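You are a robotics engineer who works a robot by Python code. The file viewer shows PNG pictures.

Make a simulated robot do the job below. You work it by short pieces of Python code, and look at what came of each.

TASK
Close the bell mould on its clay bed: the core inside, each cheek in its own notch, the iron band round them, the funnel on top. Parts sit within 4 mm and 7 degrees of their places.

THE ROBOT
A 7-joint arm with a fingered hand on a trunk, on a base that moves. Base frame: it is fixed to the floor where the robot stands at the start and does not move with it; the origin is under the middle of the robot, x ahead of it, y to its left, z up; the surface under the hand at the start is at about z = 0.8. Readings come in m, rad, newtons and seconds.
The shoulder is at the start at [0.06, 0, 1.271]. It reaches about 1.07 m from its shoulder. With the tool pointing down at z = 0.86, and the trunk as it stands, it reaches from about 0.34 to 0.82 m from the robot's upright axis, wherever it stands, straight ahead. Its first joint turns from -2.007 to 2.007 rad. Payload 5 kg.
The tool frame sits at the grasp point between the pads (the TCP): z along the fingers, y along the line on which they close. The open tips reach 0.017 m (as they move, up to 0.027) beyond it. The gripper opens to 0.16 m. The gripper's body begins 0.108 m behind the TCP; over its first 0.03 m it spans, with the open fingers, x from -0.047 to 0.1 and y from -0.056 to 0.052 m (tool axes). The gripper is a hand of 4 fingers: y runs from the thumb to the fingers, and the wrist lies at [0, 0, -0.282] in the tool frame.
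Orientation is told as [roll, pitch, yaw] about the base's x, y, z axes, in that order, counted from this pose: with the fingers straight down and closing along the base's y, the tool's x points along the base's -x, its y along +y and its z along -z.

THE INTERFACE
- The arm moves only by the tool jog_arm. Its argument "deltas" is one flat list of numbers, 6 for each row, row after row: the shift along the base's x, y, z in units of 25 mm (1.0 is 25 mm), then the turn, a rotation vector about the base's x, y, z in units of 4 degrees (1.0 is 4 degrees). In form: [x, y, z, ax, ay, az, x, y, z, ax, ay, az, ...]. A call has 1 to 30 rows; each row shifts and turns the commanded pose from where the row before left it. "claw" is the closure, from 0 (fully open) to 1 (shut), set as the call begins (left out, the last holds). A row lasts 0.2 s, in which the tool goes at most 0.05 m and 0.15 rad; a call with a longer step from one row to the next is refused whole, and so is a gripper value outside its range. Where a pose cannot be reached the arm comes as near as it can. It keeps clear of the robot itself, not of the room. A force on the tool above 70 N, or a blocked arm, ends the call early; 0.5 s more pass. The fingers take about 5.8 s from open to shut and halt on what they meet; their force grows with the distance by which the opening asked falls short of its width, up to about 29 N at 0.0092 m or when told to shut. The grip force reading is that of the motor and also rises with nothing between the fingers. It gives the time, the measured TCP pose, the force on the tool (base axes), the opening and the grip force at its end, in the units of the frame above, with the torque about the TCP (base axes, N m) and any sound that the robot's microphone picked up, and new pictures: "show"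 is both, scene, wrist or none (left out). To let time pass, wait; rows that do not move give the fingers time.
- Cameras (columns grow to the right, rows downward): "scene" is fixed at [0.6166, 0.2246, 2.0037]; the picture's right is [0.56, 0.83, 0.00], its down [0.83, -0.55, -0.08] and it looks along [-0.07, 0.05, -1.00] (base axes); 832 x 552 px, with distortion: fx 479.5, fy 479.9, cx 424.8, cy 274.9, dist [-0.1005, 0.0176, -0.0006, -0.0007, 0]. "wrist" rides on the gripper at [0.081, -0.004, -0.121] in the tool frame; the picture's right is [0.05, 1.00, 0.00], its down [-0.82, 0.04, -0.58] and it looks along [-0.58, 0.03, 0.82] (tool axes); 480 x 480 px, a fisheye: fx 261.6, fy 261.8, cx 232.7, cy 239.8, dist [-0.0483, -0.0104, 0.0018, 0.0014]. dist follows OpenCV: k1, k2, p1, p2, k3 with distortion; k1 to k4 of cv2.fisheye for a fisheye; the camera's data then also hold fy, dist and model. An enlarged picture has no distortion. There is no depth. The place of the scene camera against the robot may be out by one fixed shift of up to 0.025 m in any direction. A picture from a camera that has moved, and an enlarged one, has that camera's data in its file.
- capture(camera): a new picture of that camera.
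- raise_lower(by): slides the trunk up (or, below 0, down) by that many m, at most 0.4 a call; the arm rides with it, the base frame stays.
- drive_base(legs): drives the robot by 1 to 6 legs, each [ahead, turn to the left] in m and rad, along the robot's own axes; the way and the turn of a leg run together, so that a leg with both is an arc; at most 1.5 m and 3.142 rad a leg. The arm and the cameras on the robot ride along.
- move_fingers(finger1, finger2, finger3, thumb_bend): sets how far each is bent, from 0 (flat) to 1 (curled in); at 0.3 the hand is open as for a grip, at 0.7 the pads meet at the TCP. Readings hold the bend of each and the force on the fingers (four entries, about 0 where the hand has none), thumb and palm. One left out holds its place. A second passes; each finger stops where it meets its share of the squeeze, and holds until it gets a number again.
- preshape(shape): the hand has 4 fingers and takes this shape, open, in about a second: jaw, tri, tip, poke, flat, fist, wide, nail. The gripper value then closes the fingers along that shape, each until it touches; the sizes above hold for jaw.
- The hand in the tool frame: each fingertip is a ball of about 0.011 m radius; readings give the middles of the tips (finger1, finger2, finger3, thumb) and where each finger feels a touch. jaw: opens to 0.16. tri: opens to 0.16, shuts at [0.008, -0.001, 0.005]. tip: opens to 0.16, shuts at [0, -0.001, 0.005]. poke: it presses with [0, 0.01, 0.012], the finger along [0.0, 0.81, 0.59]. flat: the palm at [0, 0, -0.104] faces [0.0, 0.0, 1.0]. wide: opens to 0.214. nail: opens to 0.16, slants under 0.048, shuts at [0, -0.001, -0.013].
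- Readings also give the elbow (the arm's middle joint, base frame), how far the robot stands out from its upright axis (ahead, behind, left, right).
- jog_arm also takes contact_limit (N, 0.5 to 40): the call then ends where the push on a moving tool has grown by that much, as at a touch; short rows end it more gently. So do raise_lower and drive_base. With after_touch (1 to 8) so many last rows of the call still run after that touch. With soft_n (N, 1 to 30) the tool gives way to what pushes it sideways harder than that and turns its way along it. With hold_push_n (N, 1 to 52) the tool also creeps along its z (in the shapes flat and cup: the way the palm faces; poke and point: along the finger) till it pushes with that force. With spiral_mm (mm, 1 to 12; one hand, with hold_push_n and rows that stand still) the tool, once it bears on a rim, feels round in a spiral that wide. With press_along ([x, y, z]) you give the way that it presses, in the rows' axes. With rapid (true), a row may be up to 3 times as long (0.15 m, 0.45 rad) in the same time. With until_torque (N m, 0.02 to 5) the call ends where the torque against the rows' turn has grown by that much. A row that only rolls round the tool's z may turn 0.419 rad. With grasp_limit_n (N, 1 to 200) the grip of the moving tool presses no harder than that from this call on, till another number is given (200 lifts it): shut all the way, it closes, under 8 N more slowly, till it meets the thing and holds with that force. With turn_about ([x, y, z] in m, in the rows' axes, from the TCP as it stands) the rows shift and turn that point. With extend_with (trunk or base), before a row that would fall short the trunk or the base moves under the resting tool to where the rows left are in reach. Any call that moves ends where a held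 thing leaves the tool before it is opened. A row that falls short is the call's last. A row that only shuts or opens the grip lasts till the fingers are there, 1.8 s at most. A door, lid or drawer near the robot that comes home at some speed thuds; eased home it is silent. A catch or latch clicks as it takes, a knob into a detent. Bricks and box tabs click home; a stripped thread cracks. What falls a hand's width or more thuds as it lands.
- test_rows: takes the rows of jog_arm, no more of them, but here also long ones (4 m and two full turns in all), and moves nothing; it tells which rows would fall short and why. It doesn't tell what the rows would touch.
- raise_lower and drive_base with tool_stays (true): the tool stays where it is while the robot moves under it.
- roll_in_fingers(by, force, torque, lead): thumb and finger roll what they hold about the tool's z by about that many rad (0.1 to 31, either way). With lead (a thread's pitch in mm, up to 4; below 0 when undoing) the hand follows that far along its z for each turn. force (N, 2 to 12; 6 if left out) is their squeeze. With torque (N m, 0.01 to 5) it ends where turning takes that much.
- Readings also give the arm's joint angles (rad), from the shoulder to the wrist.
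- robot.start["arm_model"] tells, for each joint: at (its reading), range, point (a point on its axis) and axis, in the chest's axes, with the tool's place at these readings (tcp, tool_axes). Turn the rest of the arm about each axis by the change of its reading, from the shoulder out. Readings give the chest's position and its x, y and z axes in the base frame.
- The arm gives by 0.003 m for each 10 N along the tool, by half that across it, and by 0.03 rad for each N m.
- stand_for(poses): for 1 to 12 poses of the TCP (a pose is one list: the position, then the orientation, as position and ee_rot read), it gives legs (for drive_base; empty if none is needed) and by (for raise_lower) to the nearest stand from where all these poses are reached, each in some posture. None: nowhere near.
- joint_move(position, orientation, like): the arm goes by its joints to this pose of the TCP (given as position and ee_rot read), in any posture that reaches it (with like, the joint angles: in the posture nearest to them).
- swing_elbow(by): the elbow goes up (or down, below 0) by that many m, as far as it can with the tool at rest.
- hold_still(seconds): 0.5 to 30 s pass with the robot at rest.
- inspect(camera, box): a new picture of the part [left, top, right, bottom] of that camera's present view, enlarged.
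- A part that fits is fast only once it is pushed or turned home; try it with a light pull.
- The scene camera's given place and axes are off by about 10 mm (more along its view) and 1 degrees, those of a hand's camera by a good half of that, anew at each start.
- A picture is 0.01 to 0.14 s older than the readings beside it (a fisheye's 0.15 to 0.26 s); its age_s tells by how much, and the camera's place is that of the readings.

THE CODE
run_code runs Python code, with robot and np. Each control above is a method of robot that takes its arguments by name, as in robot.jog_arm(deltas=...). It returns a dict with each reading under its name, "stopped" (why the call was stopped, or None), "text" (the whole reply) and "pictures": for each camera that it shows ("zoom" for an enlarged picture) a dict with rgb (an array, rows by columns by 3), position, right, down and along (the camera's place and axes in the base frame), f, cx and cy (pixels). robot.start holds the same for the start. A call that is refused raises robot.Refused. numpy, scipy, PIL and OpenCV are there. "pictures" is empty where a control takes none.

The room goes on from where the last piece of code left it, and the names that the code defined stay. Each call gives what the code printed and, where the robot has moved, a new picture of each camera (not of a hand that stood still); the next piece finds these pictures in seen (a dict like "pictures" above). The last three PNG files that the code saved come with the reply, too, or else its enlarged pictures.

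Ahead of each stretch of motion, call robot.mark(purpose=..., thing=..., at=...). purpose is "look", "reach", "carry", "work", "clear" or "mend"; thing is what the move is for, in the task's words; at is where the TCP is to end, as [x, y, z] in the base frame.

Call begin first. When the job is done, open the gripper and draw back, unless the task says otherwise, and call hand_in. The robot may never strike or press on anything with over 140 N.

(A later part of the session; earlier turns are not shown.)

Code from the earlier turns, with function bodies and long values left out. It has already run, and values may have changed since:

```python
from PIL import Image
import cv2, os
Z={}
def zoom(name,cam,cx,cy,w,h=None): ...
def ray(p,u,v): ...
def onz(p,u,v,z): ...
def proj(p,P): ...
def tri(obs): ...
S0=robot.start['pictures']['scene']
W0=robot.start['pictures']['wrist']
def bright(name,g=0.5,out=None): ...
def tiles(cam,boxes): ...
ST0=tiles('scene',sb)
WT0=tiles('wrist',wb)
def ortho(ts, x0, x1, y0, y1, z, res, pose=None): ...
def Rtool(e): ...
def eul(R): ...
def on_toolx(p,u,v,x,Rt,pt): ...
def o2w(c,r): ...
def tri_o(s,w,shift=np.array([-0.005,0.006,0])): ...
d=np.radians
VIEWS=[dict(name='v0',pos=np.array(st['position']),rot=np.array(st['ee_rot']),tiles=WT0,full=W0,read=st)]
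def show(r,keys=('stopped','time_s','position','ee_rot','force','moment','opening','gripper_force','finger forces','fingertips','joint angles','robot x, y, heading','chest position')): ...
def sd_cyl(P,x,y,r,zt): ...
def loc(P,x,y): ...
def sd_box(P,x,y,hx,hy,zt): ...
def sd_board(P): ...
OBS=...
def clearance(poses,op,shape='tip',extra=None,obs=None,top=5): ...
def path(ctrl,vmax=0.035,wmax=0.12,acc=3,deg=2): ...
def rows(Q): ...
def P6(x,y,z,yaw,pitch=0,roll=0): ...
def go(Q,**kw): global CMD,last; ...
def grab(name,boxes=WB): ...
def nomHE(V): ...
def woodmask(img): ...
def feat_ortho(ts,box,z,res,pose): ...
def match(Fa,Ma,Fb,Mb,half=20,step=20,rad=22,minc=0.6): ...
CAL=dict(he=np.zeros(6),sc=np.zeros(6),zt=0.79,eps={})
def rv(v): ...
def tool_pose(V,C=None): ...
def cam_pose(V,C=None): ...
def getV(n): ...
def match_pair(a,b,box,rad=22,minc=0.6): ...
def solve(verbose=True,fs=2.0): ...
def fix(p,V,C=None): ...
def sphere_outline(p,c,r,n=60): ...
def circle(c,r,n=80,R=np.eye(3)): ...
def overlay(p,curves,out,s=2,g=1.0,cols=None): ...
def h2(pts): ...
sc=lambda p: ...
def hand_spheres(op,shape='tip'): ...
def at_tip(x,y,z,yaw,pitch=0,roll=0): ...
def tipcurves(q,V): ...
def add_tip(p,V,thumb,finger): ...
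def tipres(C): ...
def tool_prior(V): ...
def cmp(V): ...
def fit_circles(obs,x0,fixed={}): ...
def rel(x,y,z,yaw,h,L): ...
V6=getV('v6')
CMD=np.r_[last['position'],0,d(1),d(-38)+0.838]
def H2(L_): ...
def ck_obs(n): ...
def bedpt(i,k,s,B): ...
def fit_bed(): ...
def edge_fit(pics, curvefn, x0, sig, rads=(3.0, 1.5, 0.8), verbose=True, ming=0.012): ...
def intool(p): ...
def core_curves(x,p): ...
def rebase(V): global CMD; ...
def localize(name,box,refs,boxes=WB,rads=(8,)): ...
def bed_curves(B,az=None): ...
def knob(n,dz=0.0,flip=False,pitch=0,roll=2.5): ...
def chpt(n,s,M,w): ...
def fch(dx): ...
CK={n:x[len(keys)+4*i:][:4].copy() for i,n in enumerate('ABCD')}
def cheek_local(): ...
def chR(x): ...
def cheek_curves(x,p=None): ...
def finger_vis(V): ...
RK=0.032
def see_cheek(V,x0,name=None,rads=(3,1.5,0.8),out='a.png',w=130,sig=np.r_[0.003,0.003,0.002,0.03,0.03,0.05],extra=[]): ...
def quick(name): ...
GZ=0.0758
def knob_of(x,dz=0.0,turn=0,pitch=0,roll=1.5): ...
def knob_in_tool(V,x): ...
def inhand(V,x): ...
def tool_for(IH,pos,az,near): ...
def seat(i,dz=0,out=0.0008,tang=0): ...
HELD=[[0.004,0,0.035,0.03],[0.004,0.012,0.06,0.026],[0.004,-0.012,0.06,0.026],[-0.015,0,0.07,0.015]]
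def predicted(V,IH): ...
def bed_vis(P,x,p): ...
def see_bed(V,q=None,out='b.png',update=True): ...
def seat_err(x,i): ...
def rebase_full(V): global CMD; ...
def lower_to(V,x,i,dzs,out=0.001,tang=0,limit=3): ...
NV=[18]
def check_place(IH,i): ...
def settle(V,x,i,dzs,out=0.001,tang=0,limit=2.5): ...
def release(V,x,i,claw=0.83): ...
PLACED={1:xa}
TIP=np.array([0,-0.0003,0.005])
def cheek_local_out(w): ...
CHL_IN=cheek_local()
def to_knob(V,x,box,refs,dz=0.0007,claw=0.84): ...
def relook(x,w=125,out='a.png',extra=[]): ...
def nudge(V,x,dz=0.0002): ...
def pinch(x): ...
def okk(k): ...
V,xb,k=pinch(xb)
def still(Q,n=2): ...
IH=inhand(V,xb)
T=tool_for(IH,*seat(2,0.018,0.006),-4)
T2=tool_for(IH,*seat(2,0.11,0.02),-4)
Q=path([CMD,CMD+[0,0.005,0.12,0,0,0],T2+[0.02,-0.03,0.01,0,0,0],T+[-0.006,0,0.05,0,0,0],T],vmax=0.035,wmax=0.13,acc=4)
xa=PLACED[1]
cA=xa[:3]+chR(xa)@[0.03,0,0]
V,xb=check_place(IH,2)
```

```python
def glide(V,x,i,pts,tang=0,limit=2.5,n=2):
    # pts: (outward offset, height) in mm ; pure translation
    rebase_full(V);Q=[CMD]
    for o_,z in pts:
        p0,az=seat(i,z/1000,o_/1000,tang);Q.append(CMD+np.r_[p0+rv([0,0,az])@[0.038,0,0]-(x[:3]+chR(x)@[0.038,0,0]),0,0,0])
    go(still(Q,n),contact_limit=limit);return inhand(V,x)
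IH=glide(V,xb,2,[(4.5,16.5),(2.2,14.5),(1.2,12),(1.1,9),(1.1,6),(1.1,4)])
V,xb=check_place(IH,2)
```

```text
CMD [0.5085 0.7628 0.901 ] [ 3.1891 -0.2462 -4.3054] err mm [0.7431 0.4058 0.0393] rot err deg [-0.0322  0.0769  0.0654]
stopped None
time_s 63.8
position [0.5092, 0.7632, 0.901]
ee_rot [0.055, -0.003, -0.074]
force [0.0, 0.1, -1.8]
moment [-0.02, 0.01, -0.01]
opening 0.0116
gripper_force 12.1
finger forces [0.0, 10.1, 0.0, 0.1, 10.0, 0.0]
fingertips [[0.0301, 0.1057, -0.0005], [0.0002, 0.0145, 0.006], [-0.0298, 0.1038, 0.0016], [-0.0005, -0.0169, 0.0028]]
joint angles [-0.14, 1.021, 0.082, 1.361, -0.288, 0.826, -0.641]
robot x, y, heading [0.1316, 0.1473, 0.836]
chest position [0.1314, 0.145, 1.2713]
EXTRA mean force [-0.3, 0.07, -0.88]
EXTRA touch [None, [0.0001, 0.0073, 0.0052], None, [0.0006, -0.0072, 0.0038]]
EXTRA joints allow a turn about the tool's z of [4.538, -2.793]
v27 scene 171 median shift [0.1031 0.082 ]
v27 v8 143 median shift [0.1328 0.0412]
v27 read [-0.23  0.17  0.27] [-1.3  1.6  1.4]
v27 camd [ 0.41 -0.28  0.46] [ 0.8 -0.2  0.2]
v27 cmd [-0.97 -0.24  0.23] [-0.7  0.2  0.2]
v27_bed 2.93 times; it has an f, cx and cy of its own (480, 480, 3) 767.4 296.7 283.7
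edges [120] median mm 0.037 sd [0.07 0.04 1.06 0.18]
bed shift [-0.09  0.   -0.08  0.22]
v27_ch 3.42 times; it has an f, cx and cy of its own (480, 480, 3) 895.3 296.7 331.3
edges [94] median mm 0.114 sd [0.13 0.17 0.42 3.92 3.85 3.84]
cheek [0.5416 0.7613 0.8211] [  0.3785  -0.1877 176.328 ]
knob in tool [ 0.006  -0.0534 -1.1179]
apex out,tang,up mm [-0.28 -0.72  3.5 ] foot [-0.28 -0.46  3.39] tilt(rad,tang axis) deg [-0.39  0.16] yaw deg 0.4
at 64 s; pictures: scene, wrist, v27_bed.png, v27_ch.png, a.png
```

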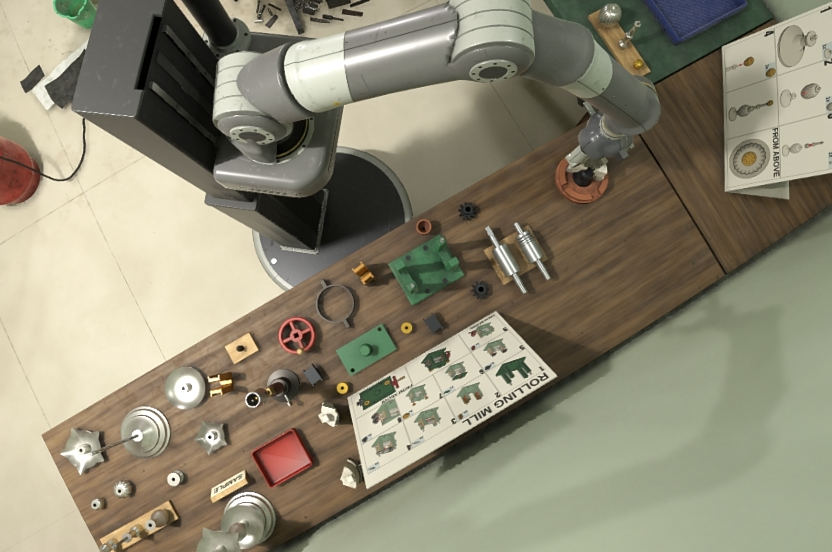

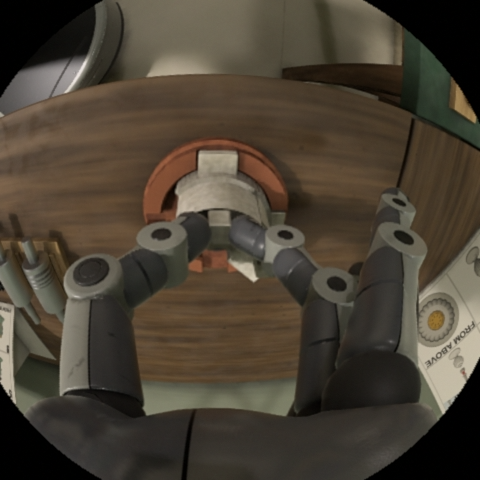

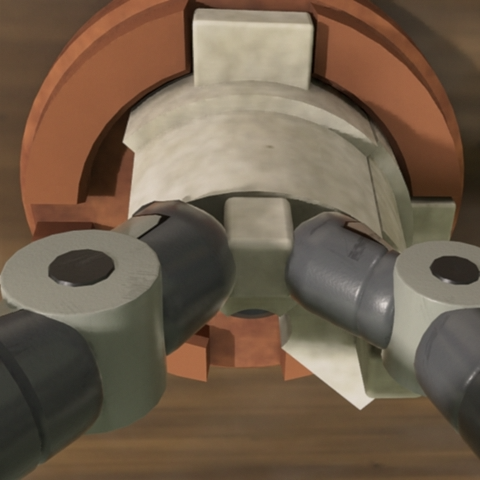

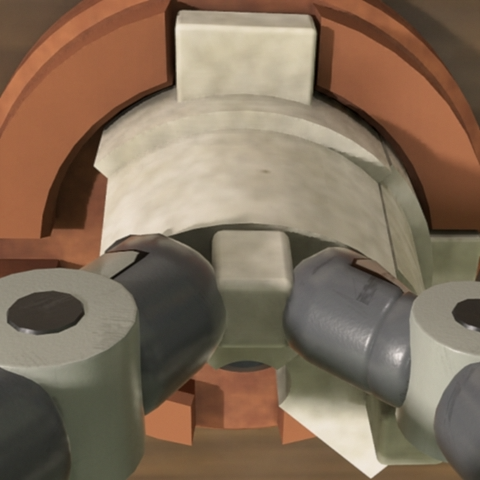

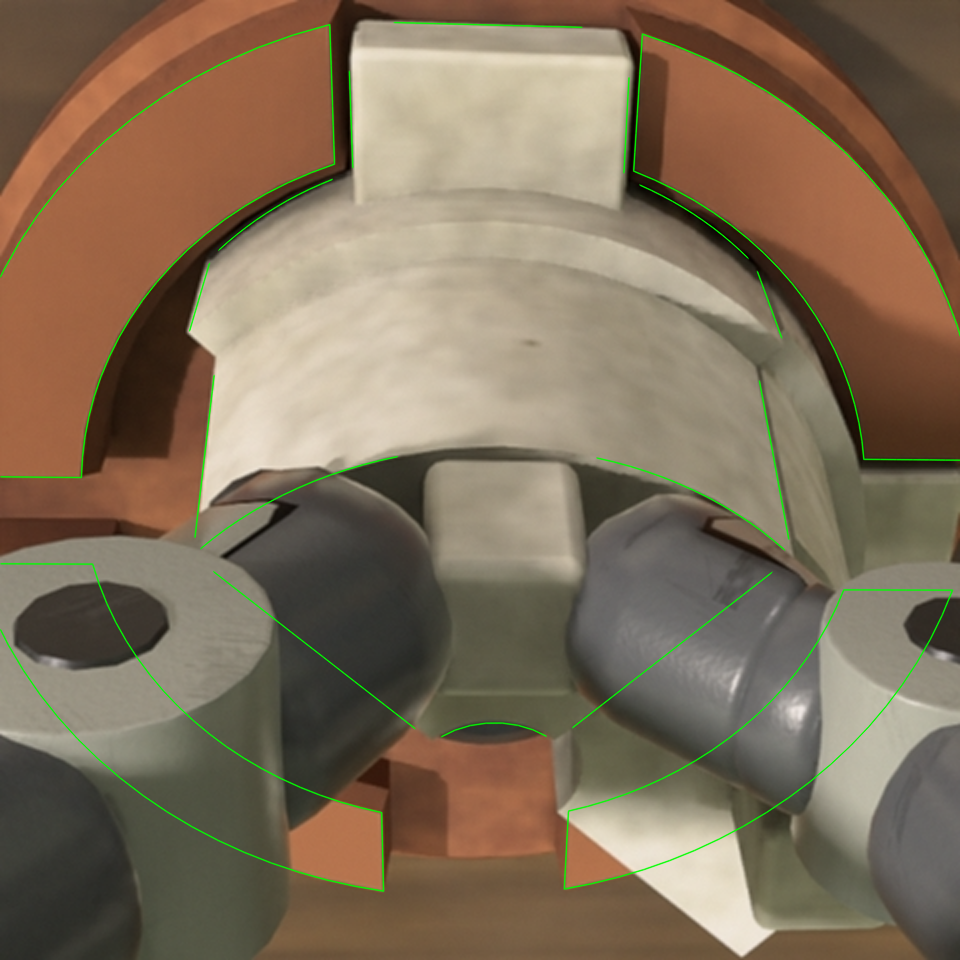

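```python
xp=predicted(V,IH);seat_err(xp,2)
IH=glide(V,xp,2,[(0.6,2.5),(0.9,1.5),(0.9,0.7),(0.9,0),(0.9,-0.6),(0.9,-1.1)],n=0)
V,xb=check_place(IH,2);xp=predicted(V,IH);seat_err(xp,2)
```

```text
apex out,tang,up mm [ 0.05 -0.21  3.55] foot [ 0.05 -0.37  3.56] tilt(rad,tang axis) deg [-0.03 -0.02] yaw deg -0.24
CMD [0.5086 0.7627 0.8961] [ 3.2316 -0.2557 -4.3182] err mm [-0.2507 -0.0261  0.9234] rot err deg [-0.0738  0.0897 -0.0366]
stopped None
time_s 65.2
position [0.5083, 0.7627, 0.897]
ee_rot [0.055, -0.003, -0.076]
force [0.6, -0.7, 0.0]
moment [-0.01, 0.01, -0.01]
opening 0.0117
gripper_force 12.4
finger forces [0.0, 10.1, 0.0, 0.0, 10.6, 0.0]
fingertips [[0.0301, 0.1057, -0.0005], [0.0002, 0.0145, 0.006], [-0.0298, 0.1038, 0.0016], [-0.0005, -0.0169, 0.0028]]
joint angles [-0.14, 1.028, 0.08, 1.361, -0.286, 0.819, -0.639]
robot x, y, heading [0.1316, 0.1473, 0.836]
chest position [0.1314, 0.1449, 1.2713]
EXTRA touch [None, [0.0001, 0.0073, 0.0051], None, [0.0003, -0.0068, 0.0038]]
EXTRA joints allow a turn about the tool's z of [4.538, -2.793]
v28 scene 163 median shift [ 1.262  -0.1433]
v28 v8 138 median shift [ 1.0117 -0.2926]
v28 read [-0.56 -0.02 -0.14] [-1.6  1.7 -0.6]
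v28 camd [-0.19  0.64 -0.72] [ 1.3 -0.2 -0.8]
v28 cmd [-0.31  0.01 -1.06] [-0.3  0.1  0.1]
v28_bed 2.94 times; it has an f, cx and cy of its own (480, 480, 3) 768.7 296.7 273.3
edges [123] median mm 0.039 sd [0.07 0.04 1.02 0.18]
bed shift [ 0.    0.03  0.35 -0.15]
v28_ch 3.42 times; it has an f, cx and cy of its own (480, 480, 3) 895.3 296.7 331.3
edges [94] median mm 0.096 sd [0.12 0.17 0.41 3.89 3.84 3.98]
cheek [0.5408 0.7608 0.8176] [  0.2193  -0.025  176.0014]
knob in tool [ 0.0587  0.0698 -1.2941]
apex out,tang,up mm [ 0.51 -0.05  0.14] foot [ 0.51 -0.02  0.13] tilt(rad,tang axis) deg [-0.22  0.01] yaw deg 0.05
apex out,tang,up mm [0.58 0.15 0.1 ] foot [ 0.58 -0.03  0.1 ] tilt(rad,tang axis) deg [-0.05 -0.01] yaw deg -0.26
at 65 s; pictures: scene, wrist, v28_bed.png, v28_ch.png, a.png
```

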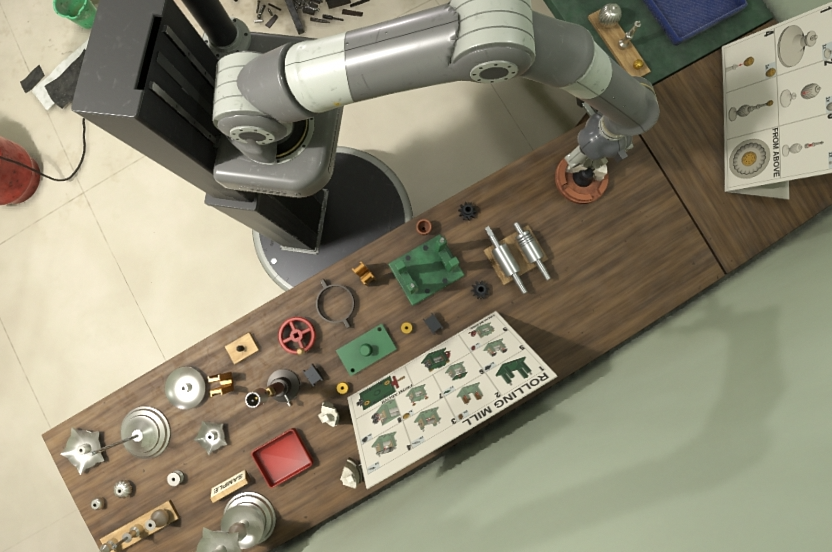

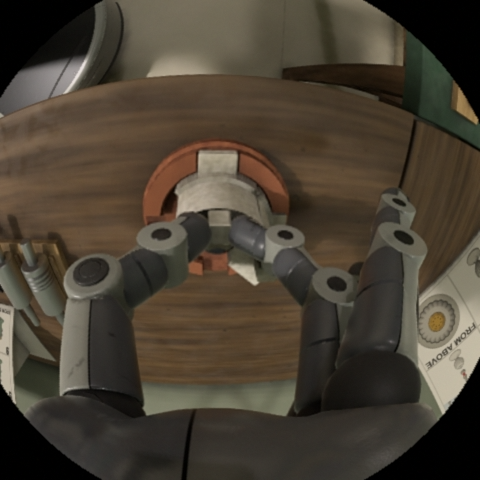

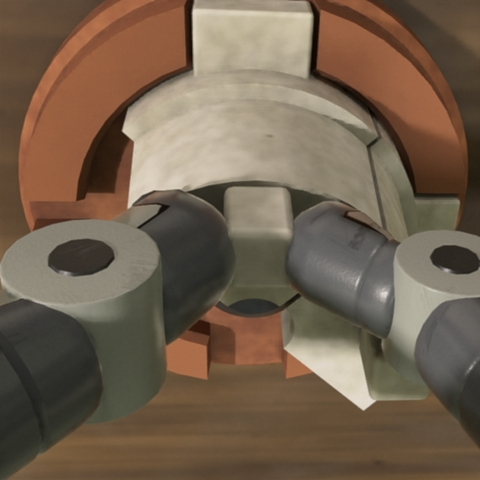

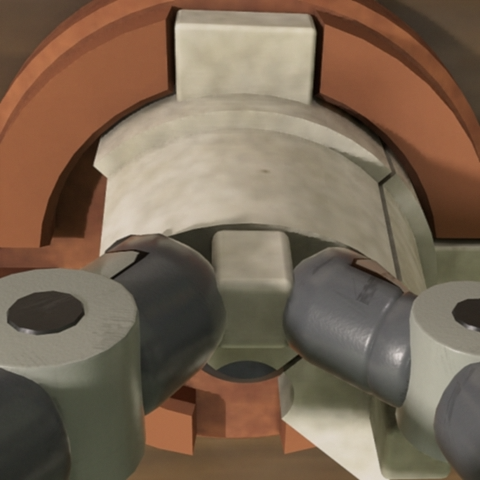

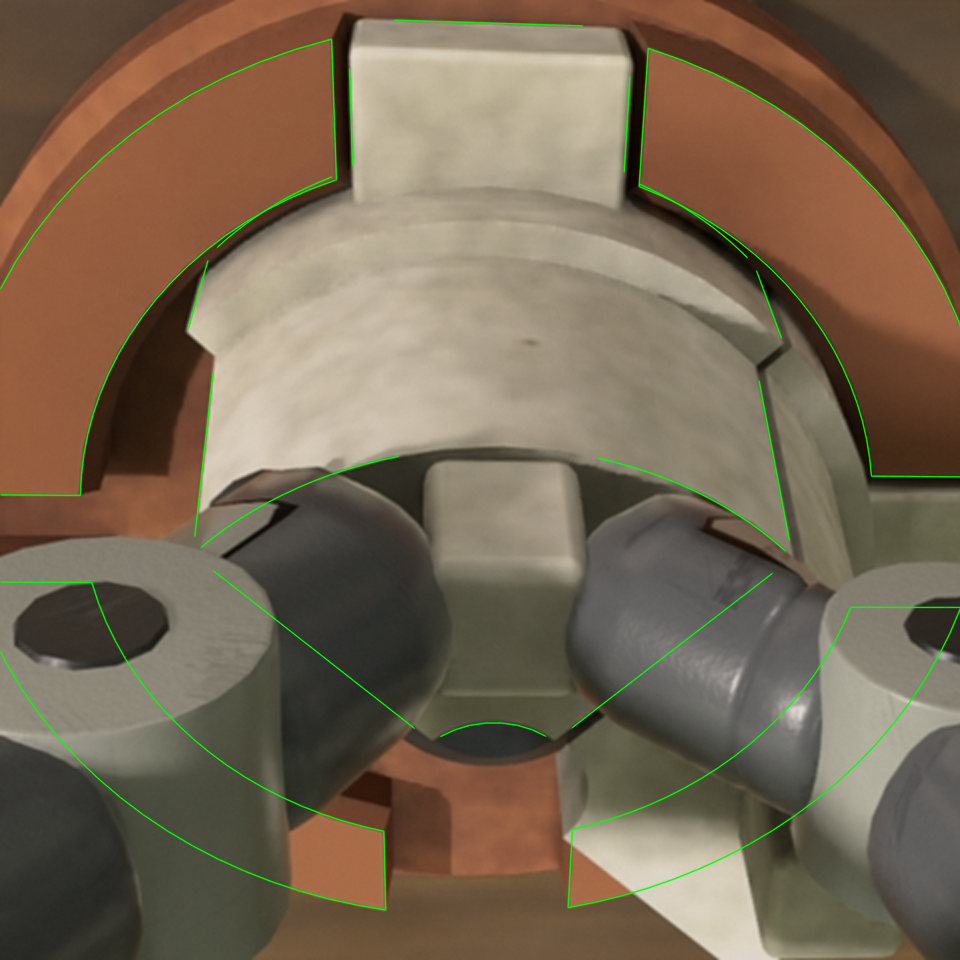

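```python
V,xb=release(V,xb,2);PLACED[2]=xb
sD=sc(Z['chD'])
for uv in [(555,548),(832,372),(648,550),(832,425)]: print(uv,onz(sD,*uv,CAL['zt']))
p=sc(zoom('chD2','scene',351,474,70));p2=sc(zoom('chC2','scene',328,414,70))
xd=np.r_[CK['D'][:2],CAL['zt'],0,0,CK['D'][2]];xcc=np.r_[CK['C'][:2],CAL['zt'],0,0,CK['C'][2]]
CHL=CHL_IN
Image.fromarray(np.vstack([overlay(p,cheek_curves(xd),None,s=1),overlay(p2,cheek_curves(xcc),None,s=1)])).save('b.png')
w0=onz(sD,648,550,CAL['zt']);OBS['wall']=lambda P:-loc(P,w0[0],w0[1])[0]
oD={k:v for k,v in OBS.items() if k!='chD'}
for pit in (0,-5,-10,-15):
    print(pit,clearance([knob_of(xd,0,-360,pit,2.8)],0.026,obs=oD))
```

```text
CMD [0.5089 0.7627 0.9171] [ 3.2483 -0.262  -4.3218] err mm [-0.7603  0.48   -0.9352] rot err deg [-0.0328  0.0929 -0.0329]
stopped None
time_s 68.1
position [0.5081, 0.7632, 0.9162]
ee_rot [0.056, -0.003, -0.076]
force [-0.5, 1.3, 0.0]
moment [0.02, 0.02, 0.01]
opening 0.0281
gripper_force 0.0
finger forces [0.1, 0.0, 0.1, 0.0, 0.1, 0.0]
fingertips [[0.0296, 0.1213, -0.013], [-0.0002, 0.0241, 0.0057], [-0.03, 0.1251, -0.0146], [0.0004, -0.0269, 0.0045]]
joint angles [-0.14, 0.991, 0.082, 1.375, -0.291, 0.845, -0.646]
robot x, y, heading [0.1316, 0.1473, 0.836]
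chest position [0.1314, 0.1451, 1.2713]
EXTRA joints allow a turn about the tool's z of [4.712, -2.618]
v29 scene 208 median shift [ 0.1795 -0.5618]
v29 v8 161 median shift [ 0.1943 -0.5342]
v29 read [-0.84  0.91 -0.29] [-2.3  2.3 -0.6]
v29 camd [0.33 0.62 1.07] [0.  1.1 1.5]
v29 cmd [-0.08  0.43  0.65] [-1.7  0.6 -0. ]
v29_bed 2.91 times; it has an f, cx and cy of its own (480, 480, 3) 761.0 297.0 310.6
edges [139] median mm 0.053 sd [0.07 0.04 0.95 0.16]
bed shift [-0.05  0.04 -0.09  0.12]
v29_ch 3.37 times; it has an f, cx and cy of its own (480, 480, 3) 880.6 300.7 380.0
edges [142] median mm 0.058 sd [0.11 0.15 0.28 2.41 2.18 3.31]
cheek [0.5406 0.7604 0.8179] [  0.0067   0.051  175.6075]
apex out,tang,up mm [0.56 0.34 0.29] foot [0.56 0.12 0.32] tilt(rad,tang axis) deg [-0.   -0.05] yaw deg -0.34
(555, 548) [ 0.8872 -0.1421  0.8014]
(832, 372) [ 0.8906 -0.0718  0.8014]
(648, 550) [ 0.899  -0.1256  0.8014]
(832, 425) [ 0.8999 -0.078   0.8014]
chD2 10.89 times; it has an f, cx and cy of its own (550, 832, 3) 5219.7 1238.0 -1933.0
chC2 11.17 times; it has an f, cx and cy of its own (550, 832, 3) 5356.3 1513.6 -1294.3
0 [('wall', (-0.0128, 0, [0.0, 0.0, -0.282])), ('board', (-0.0018, 0, [-0.058, 0.0, -0.152])), ('chC', (0.013, 0, [-0.03, 0.124, -0.014])), ('tray', (0.0776, 0, [0.03, 0.124, -0.014])), ('torch', (0.1124, 0, [0.03, 0.124, -0.014]))]
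-5 [('wall', (-0.0117, 0, [0.0, 0.0, -0.282])), ('board', (0.0101, 0, [-0.058, 0.0, -0.152])), ('chC', (0.0155, 0, [-0.03, 0.124, -0.014])), ('tray', (0.0742, 0, [0.03, 0.124, -0.014])), ('sample', (0.1012, 0, [0.089, -0.001, -0.132]))]
-10 [('wall', (-0.0107, 0, [0.0, 0.0, -0.282])), ('chC', (0.0178, 0, [-0.03, 0.124, -0.014])), ('board', (0.0235, 0, [-0.058, 0.0, -0.152])), ('tray', (0.0708, 0, [0.03, 0.124, -0.014])), ('sample', (0.0904, 0, [0.089, -0.001, -0.132]))]
-15 [('wall', (-0.0098, 0, [0.0, 0.0, -0.282])), ('chC', (0.0174, 0, [0.03, 0.124, -0.014])), ('board', (0.0374, 0, [-0.058, 0.0, -0.152])), ('tray', (0.0674, 0, [0.03, 0.124, -0.014])), ('sample', (0.068, 0, [0.0, 0.0, -0.282]))]
at 68 s; pictures: scene, wrist, chD2.png, chC2.png, b.png
```

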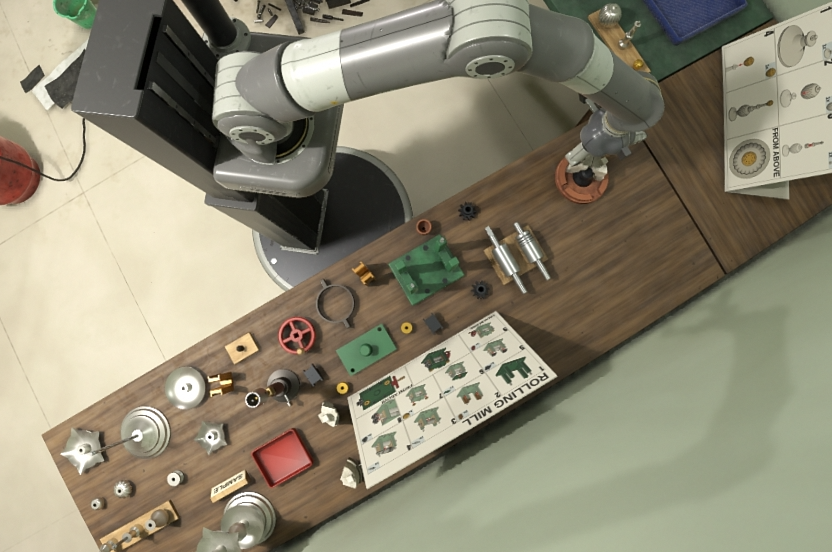

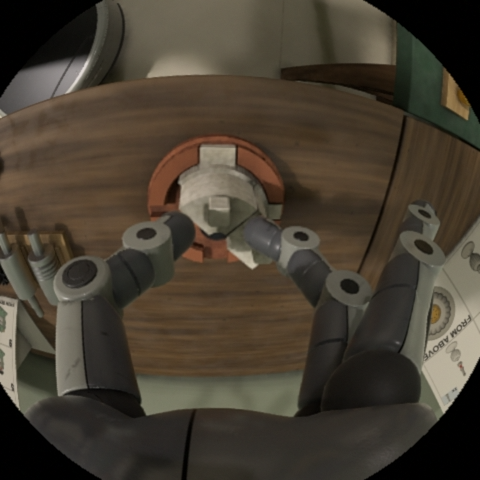

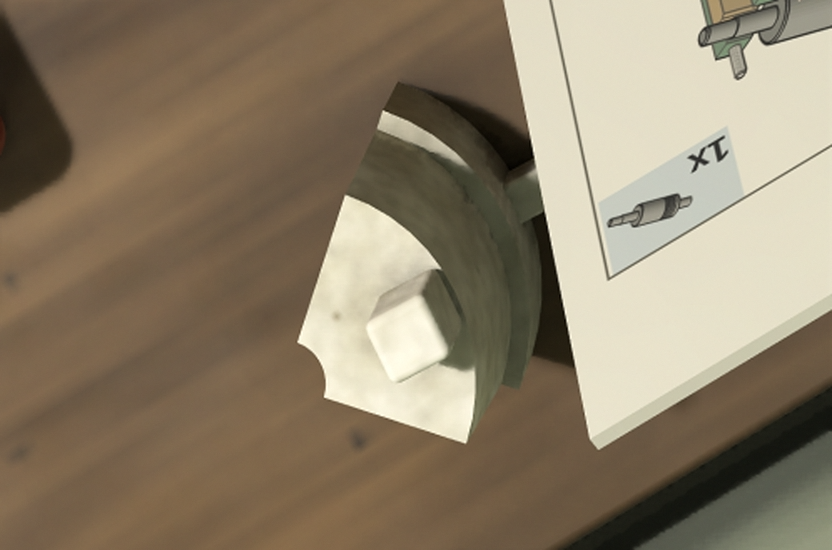

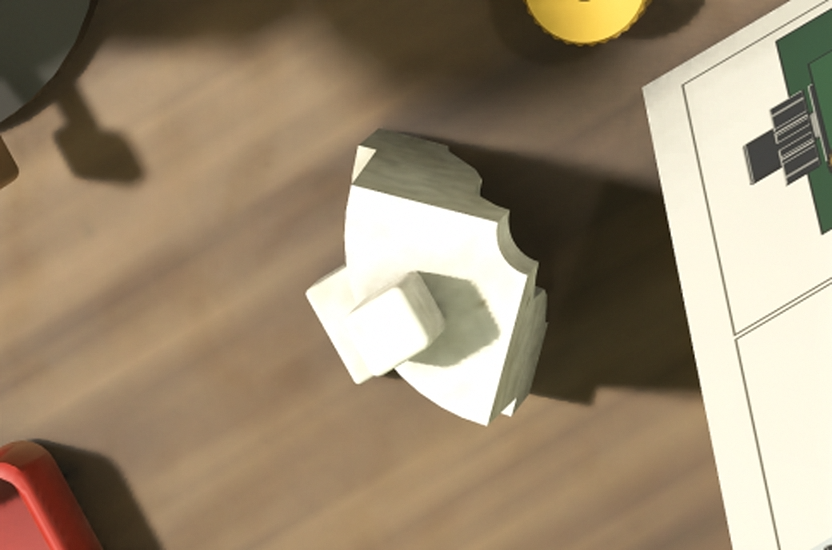

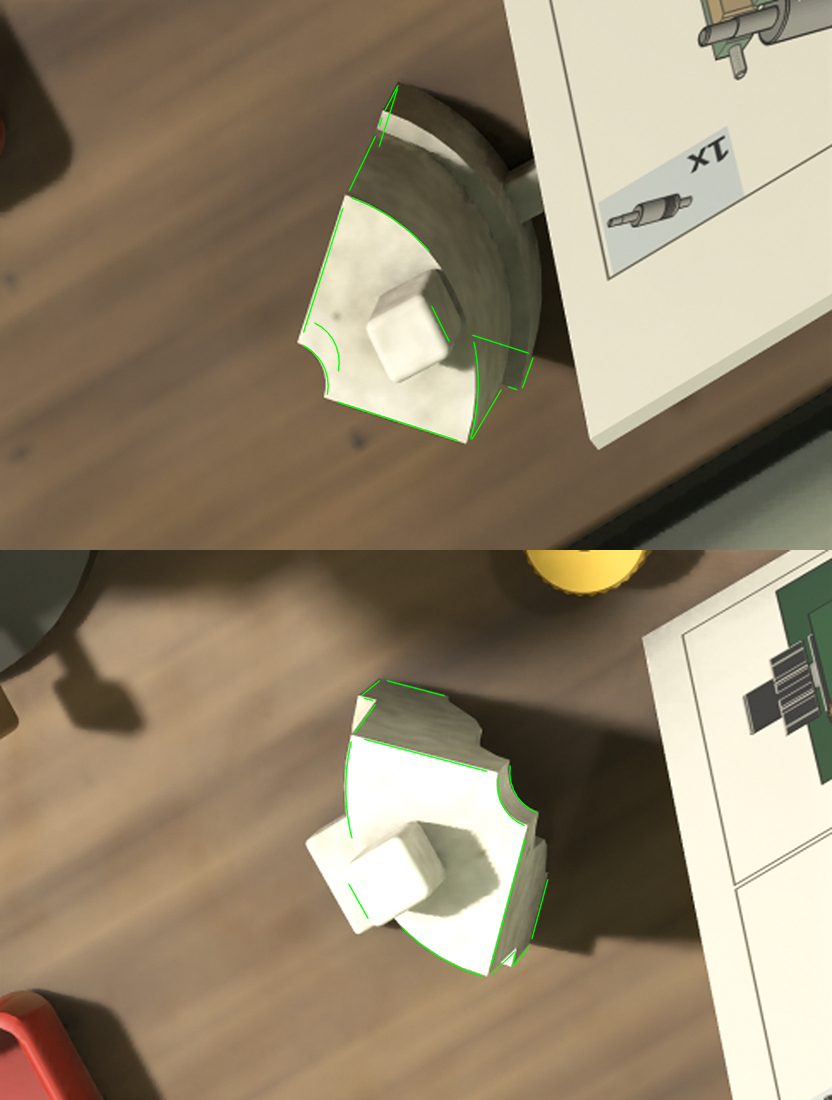

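```python
E0=onz(sD,555,548,CAL['zt'])
def wall_img(ts,s,v0=-0.6,v1=0.9,z0=0.6,z1=1.2,res=0.0015):
    vs=np.arange(v0,v1,res);zs=np.arange(z1,z0,-res);Zz,Vv=np.meshgrid(zs,vs,indexing='ij')
    a=d(-4.0);P=np.stack([E0[0]+s*np.cos(a)-Vv*np.sin(a),E0[1]+s*np.sin(a)+Vv*np.cos(a),Zz],-1)
    img=np.zeros(Zz.shape+(3,),np.uint8)
    for p in ts:
        uv=proj(p,P.reshape(-1,3)).reshape(Zz.shape+(2,)).astype(np.float32);h_,w_=p['rgb'].shape[:2]
        m=((P-p['position'])@p['along']>0.02)&(uv[...,0]>0)&(uv[...,0]<w_-1)&(uv[...,1]>0)&(uv[...,1]<h_-1)
        img[m]=cv2.remap(p['rgb'],uv[...,0],uv[...,1],cv2.INTER_LINEAR)[m]
    return img
sw=[sc(p) for p in tiles('scene',[[280,400,500,552],[420,330,680,510]])]
ims=[wall_img([sc(S0)],0.03),wall_img(sw,0.03),wall_img([fix(W0,VIEWS[0])],0.03),wall_img([fix(V6['full'],V6)],0.03)]
Image.fromarray(np.vstack(ims)).save('w.png')
```

```text
at 68 s; pictures: w.png
```

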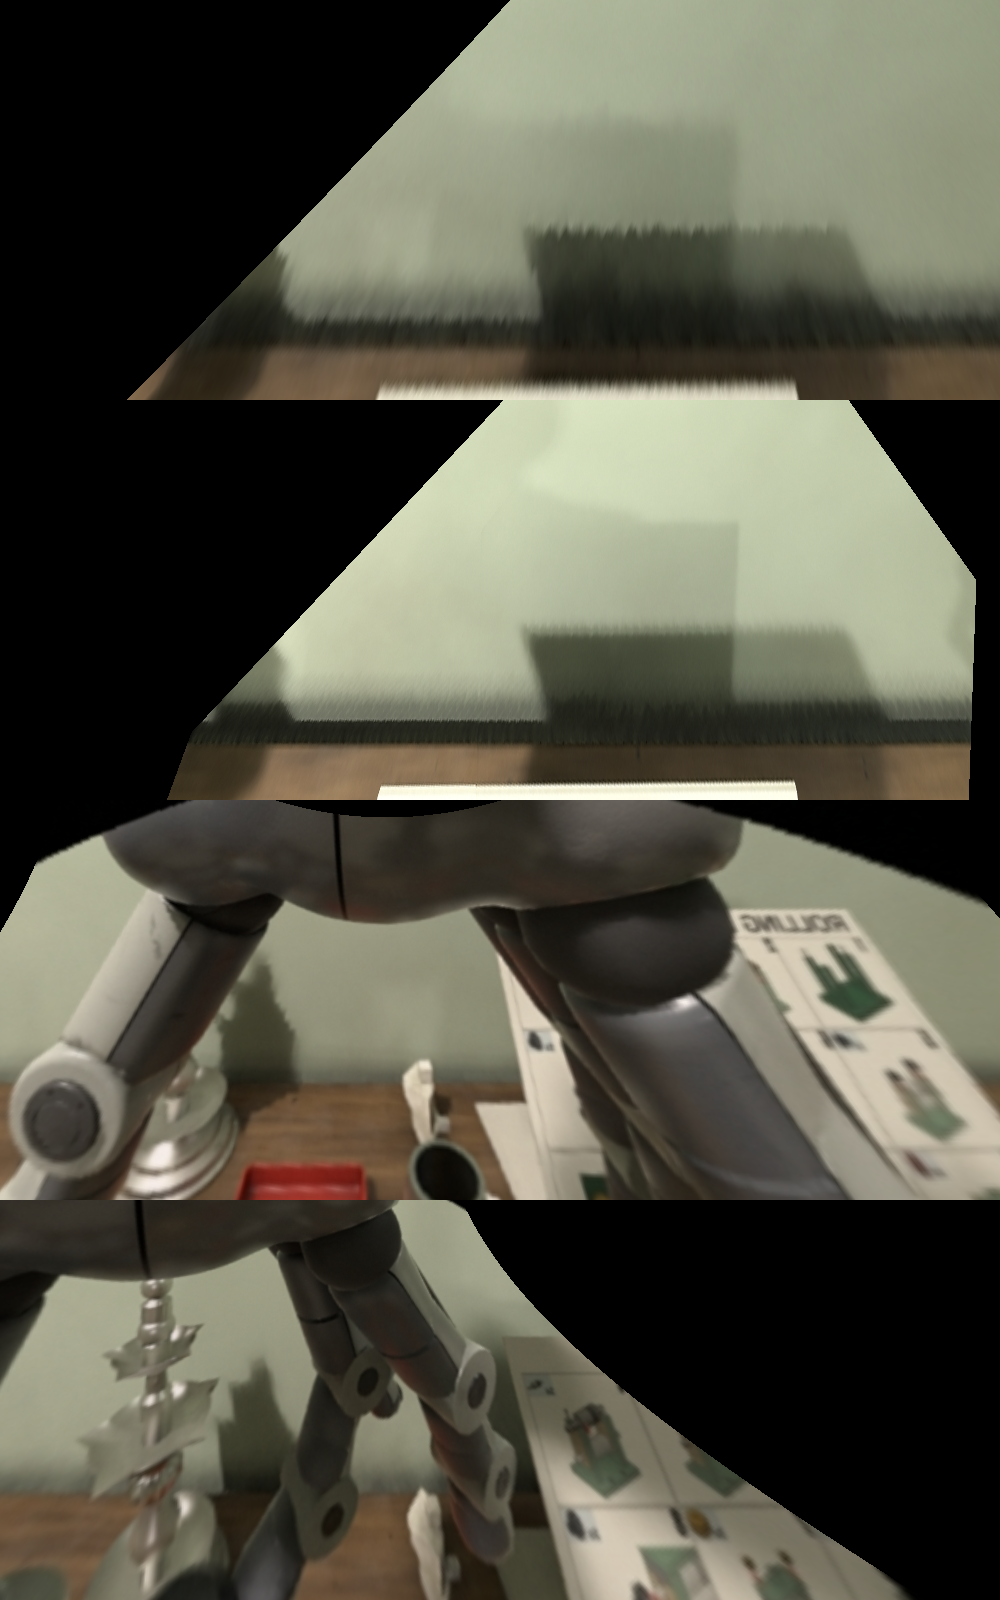

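```python
_hs=hand_spheres
def hand_spheres(op,shape='tip'):
    S=_hs(op,shape);S[-1,3]=0.068;return S
OBS['wall']=lambda P:-loc(P,E0[0]+0.02,E0[1])[0]
oD={k:v for k,v in OBS.items() if k!='chD'}
print('mill stud',tri([(sc(Z['funnel']),632,420),(fix(getV('v22')['full'],getV('v22')),4,350)]))
rebase_full(V)
G=knob_of(xd,0,-360,-8,2.0);print(G,clearance([G],0.026,obs=oD))
M1=P6(0.70,-0.04,1.10,-205,-5,2.3)
Qa=path([CMD,P6(0.52,0.72,1.08,-30,0,3),P6(0.60,0.35,1.12,-115,-2,2.6),M1],vmax=0.045,wmax=0.148,acc=3)
Qb=path([M1,P6(0.775,-0.15,1.08,-262,-8,2),G+[-0.004,-0.018,0.14,0,0,0],G+[0,-0.003,0.045,0,0,0]],vmax=0.035,wmax=0.148,acc=3)
print(len(Qa),clearance(Qa,0.028));print(len(Qb),clearance(Qb,0.028))
Qt=np.vstack([Qa[::2],Qa[-1:],Qb[1::2],Qb[-1:],G]);print(robot.test_rows(deltas=rows(Qt))['text'])
```

```text
mill stud (array([0.4911, 0.3514, 0.9629]), [0.0009252332426549449, 0.0009252332426549545])
[ 0.818  -0.1215  0.8822  0.0349 -0.1396 -4.8261] [('wall', (0.0048, 0, [0.0, -0.068, -0.06])), ('chC', (0.0152, 0, [-0.03, 0.124, -0.014])), ('board', (0.0174, 0, [-0.058, 0.0, -0.152])), ('tray', (0.0708, 0, [0.03, 0.124, -0.014])), ('sample', (0.0945, 0, [0.089, -0.001, -0.132]))]
27 [('core', (0.0025, 0, [0.0, -0.025, 0.004])), ('torch', (0.0948, 26, [-0.03, 0.124, -0.014])), ('wall', (0.0982, 26, [0.089, -0.001, -0.132])), ('board', (0.0989, 26, [0.0, -0.025, 0.004])), ('mill', (0.1019, 14, [0.0, -0.025, 0.004]))]
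15 [('wall', (0.0046, 14, [0.0, -0.068, -0.06])), ('board', (0.0234, 14, [-0.058, 0.0, -0.152])), ('chD', (0.0319, 14, [0.0, -0.025, 0.004])), ('chC', (0.0564, 14, [0.03, 0.124, -0.014])), ('sample', (0.0724, 9, [0.089, -0.001, -0.132]))]
every row is in reach
fingertips at the last pose, as now bent (base frame): [[0.693, -0.14, 0.894], [0.793, -0.118, 0.877], [0.697, -0.081, 0.905], [0.844, -0.123, 0.877]]
at 68 s; pictures: scene, wrist
```

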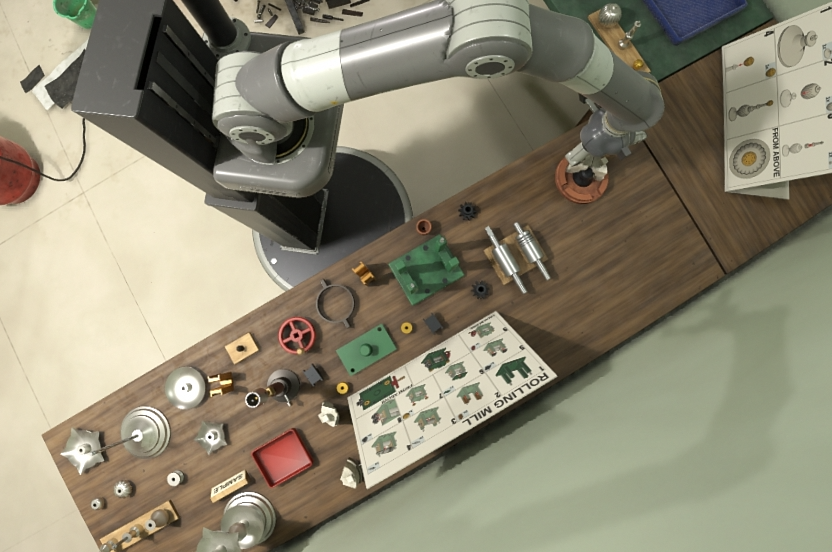

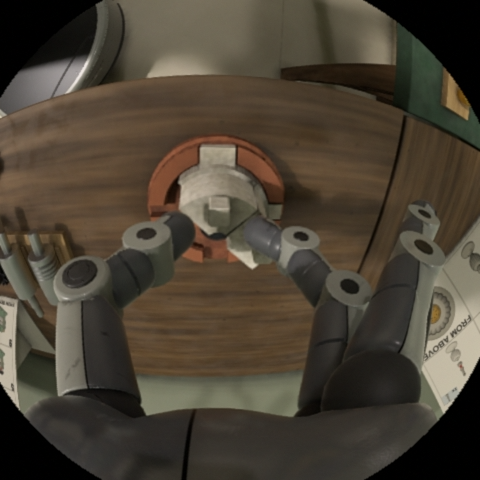

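```python
robot.mark(purpose='reach',thing='cheek',at=G[:3].tolist())
go(Qa)
BXD=(0.4,0.92,-0.5,0.1)
V=localize('v30',(0.33,0.92,-0.5,0.4),['scene'],rads=(12,));NV[0]=30
ft=intool(V['full'])
for uv in [(79,273),(54,280),(110,280)]:
    o,dd=ray(ft,*uv);print(uv,o+dd*(0.0125-o[0])/dd[0])
def wf(ts,s):
    F=None
    for p in ts:
        im=wall_img([p],s,-0.30,0.10,0.80,1.0,0.002).astype(np.float32)+1
        m=cv2.erode(((im[...,1]>im[...,0]*1.01)&(im[...,1]>20)).astype(np.uint8),np.ones((5,5),np.uint8)).astype(np.float32);g=np.log(im.mean(2))
        bl=lambda s_:cv2.GaussianBlur(g*m,(0,0),s_)/(cv2.GaussianBlur(m,(0,0),s_)+1e-4)
        if F is None: F=np.zeros_like(g);M=np.zeros_like(g)
        F[m>0]=np.clip(bl(1.5)-bl(8),-0.05,0.05)[m>0];M[m>0]=1
    return F,M
sA=[sc(p) for p in ST0];wA=[fix(p,VIEWS[0]) for p in [W0]+WT0]
for s_ in np.arange(0.01,0.05,0.004):
    (F1,M1_),(F2,M2_)=wf(sA,s_),wf(wA,s_);m=(M1_*M2_)>0;print(round(s_,3),m.sum(),round(np.corrcoef(F1[m],F2[m])[0,1],3))
```

```text
CMD [ 0.7  -0.04  1.1 ] [   2.3   -5.  -205. ] err mm [ 1.2 -1.2 -1.1] rot err deg [0.432  0.0989 0.2974]
stopped None
time_s 73.8
position [0.7012, -0.0412, 1.0989]
ee_rot [0.034, -0.092, 2.711]
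force [-0.3, 0.4, -0.2]
moment [0.03, 0.01, -0.02]
opening 0.0281
gripper_force 0.0
finger forces [0.1, 0.1, 0.1, 0.0, 0.0, 0.0]
fingertips [[0.0296, 0.1213, -0.013], [-0.0002, 0.0241, 0.0057], [-0.03, 0.1251, -0.0146], [0.0004, -0.0269, 0.0045]]
joint angles [0.667, 0.78, -0.85, 1.55, 0.168, 1.391, 0.806]
robot x, y, heading [0.1316, 0.1473, 0.836]
chest position [0.1322, 0.1455, 1.2707]
EXTRA joints allow a turn about the tool's z of [3.491, -4.363]
v30 scene 204 median shift [0.3724 1.0617]
v30 read [ 0.53 -1.2  -0.55] [ 2.4  1.3 -0.7]
v30 camd [ 0.95 -2.01  0.24] [ 3.2  1.4 -0.4]
v30 cmd [-0.67 -0.    0.55] [-5.1 -0.4 -5.9]
(79, 273) [ 0.0125 -0.0619 -0.0507]
(54, 280) [ 0.0125 -0.0737 -0.0571]
(110, 280) [ 0.0125 -0.0447 -0.053 ]
0.01 295 0.205
0.014 232 0.932
0.018 158 0.921
0.022 106 0.928
0.026 68 -0.102
0.03 38 -0.282
numpy/lib/_function_base_impl.py:3065: RuntimeWarning: invalid value encountered in divide
  c /= stddev[:, None]
numpy/lib/_function_base_impl.py:3066: RuntimeWarning: invalid value encountered in divide
  c /= stddev[None, :]
0.034 12 nan
0.038 5 nan
numpy/lib/_function_base_impl.py:571: RuntimeWarning: Mean of empty slice.
  avg = a.mean(axis, **keepdims_kw)
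numpy/_core/_methods.py:136: RuntimeWarning: invalid value encountered in divide
  ret = um.true_divide(
numpy/lib/_function_base_impl.py:3057: RuntimeWarning: Degrees of freedom <= 0 for slice
  c = cov(x, y, rowvar, dtype=dtype)
numpy/lib/_function_base_impl.py:2914: RuntimeWarning: divide by zero encountered in divide
  c *= np.true_divide(1, fact)
numpy/lib/_function_base_impl.py:2914: RuntimeWarning: invalid value encountered in multiply
  c *= np.true_divide(1, fact)
0.042 0 nan
0.046 0 nan
at 74 s; pictures: scene, wrist, 428_zoom.png, 429_zoom.png, 430_zoom.png
```

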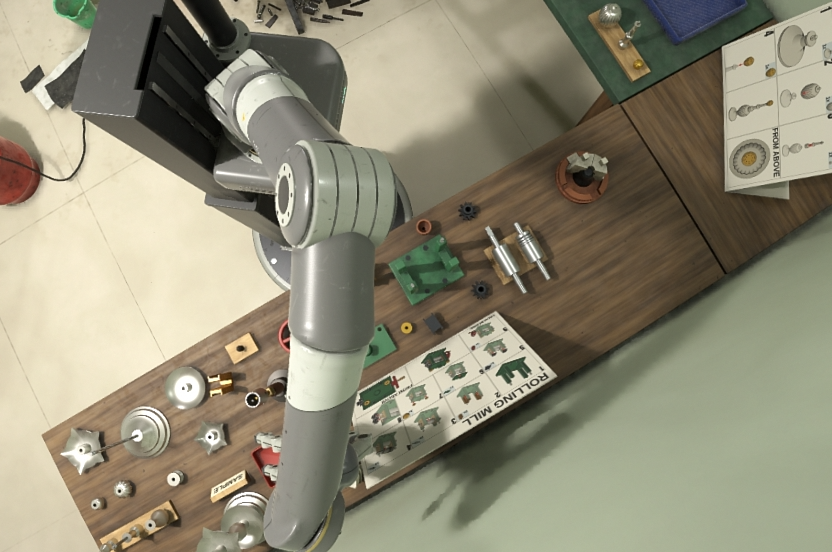

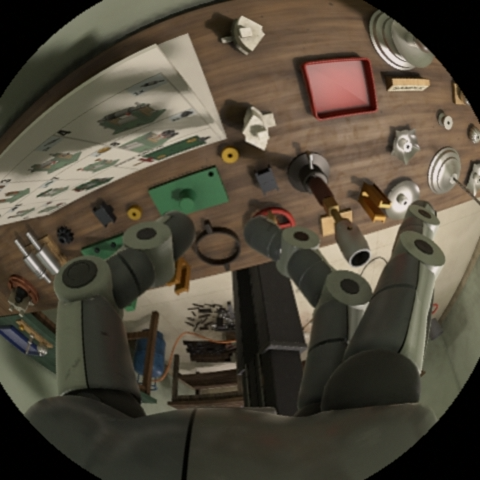

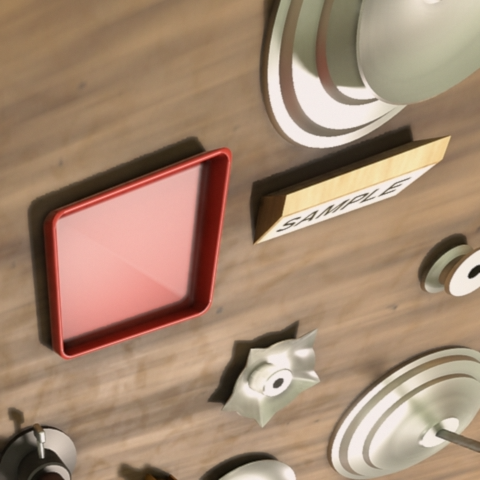

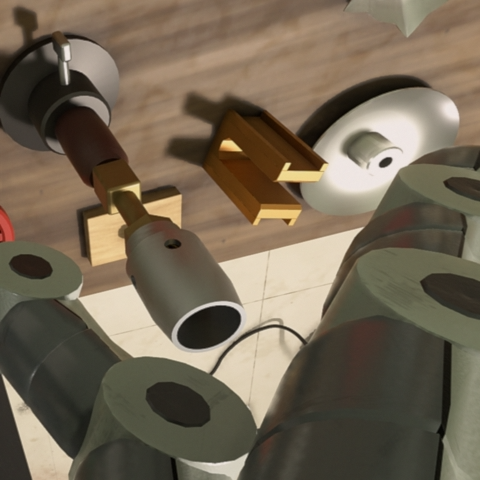

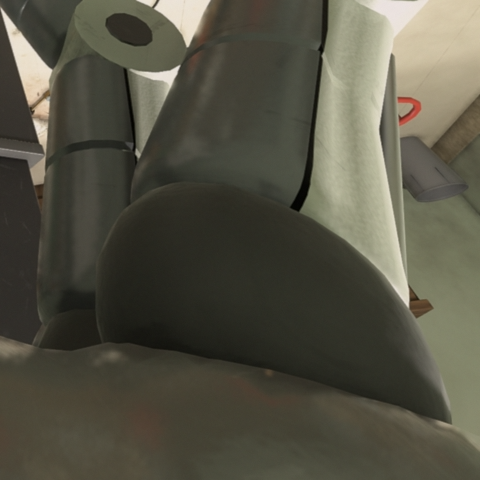

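```python
V30=getV('v30')
sw=[sc(p) for p in tiles('scene',[[330,400,560,552]])]
ww=[fix(p,V30) for p in [V30['full']]+tiles('wrist',[[130,0,200,50],[80,20,150,80]])]
Image.fromarray(np.vstack([np.hstack([wall_img(t_,s_,-0.1,0.5,0.6,1.1,0.001) for t_ in (sw,ww)]) for s_ in (0.02,0.03)])).save('w.png')
zoom('v30_band','wrist',218,243,64);bright('v30_band',0.7)
```

```text
v30_band 6.84 times; it has an f, cx and cy of its own (480, 480, 3) 1790.6 342.9 217.2
at 74 s; pictures: w.png, v30_band.png, v30_band_b.png
```

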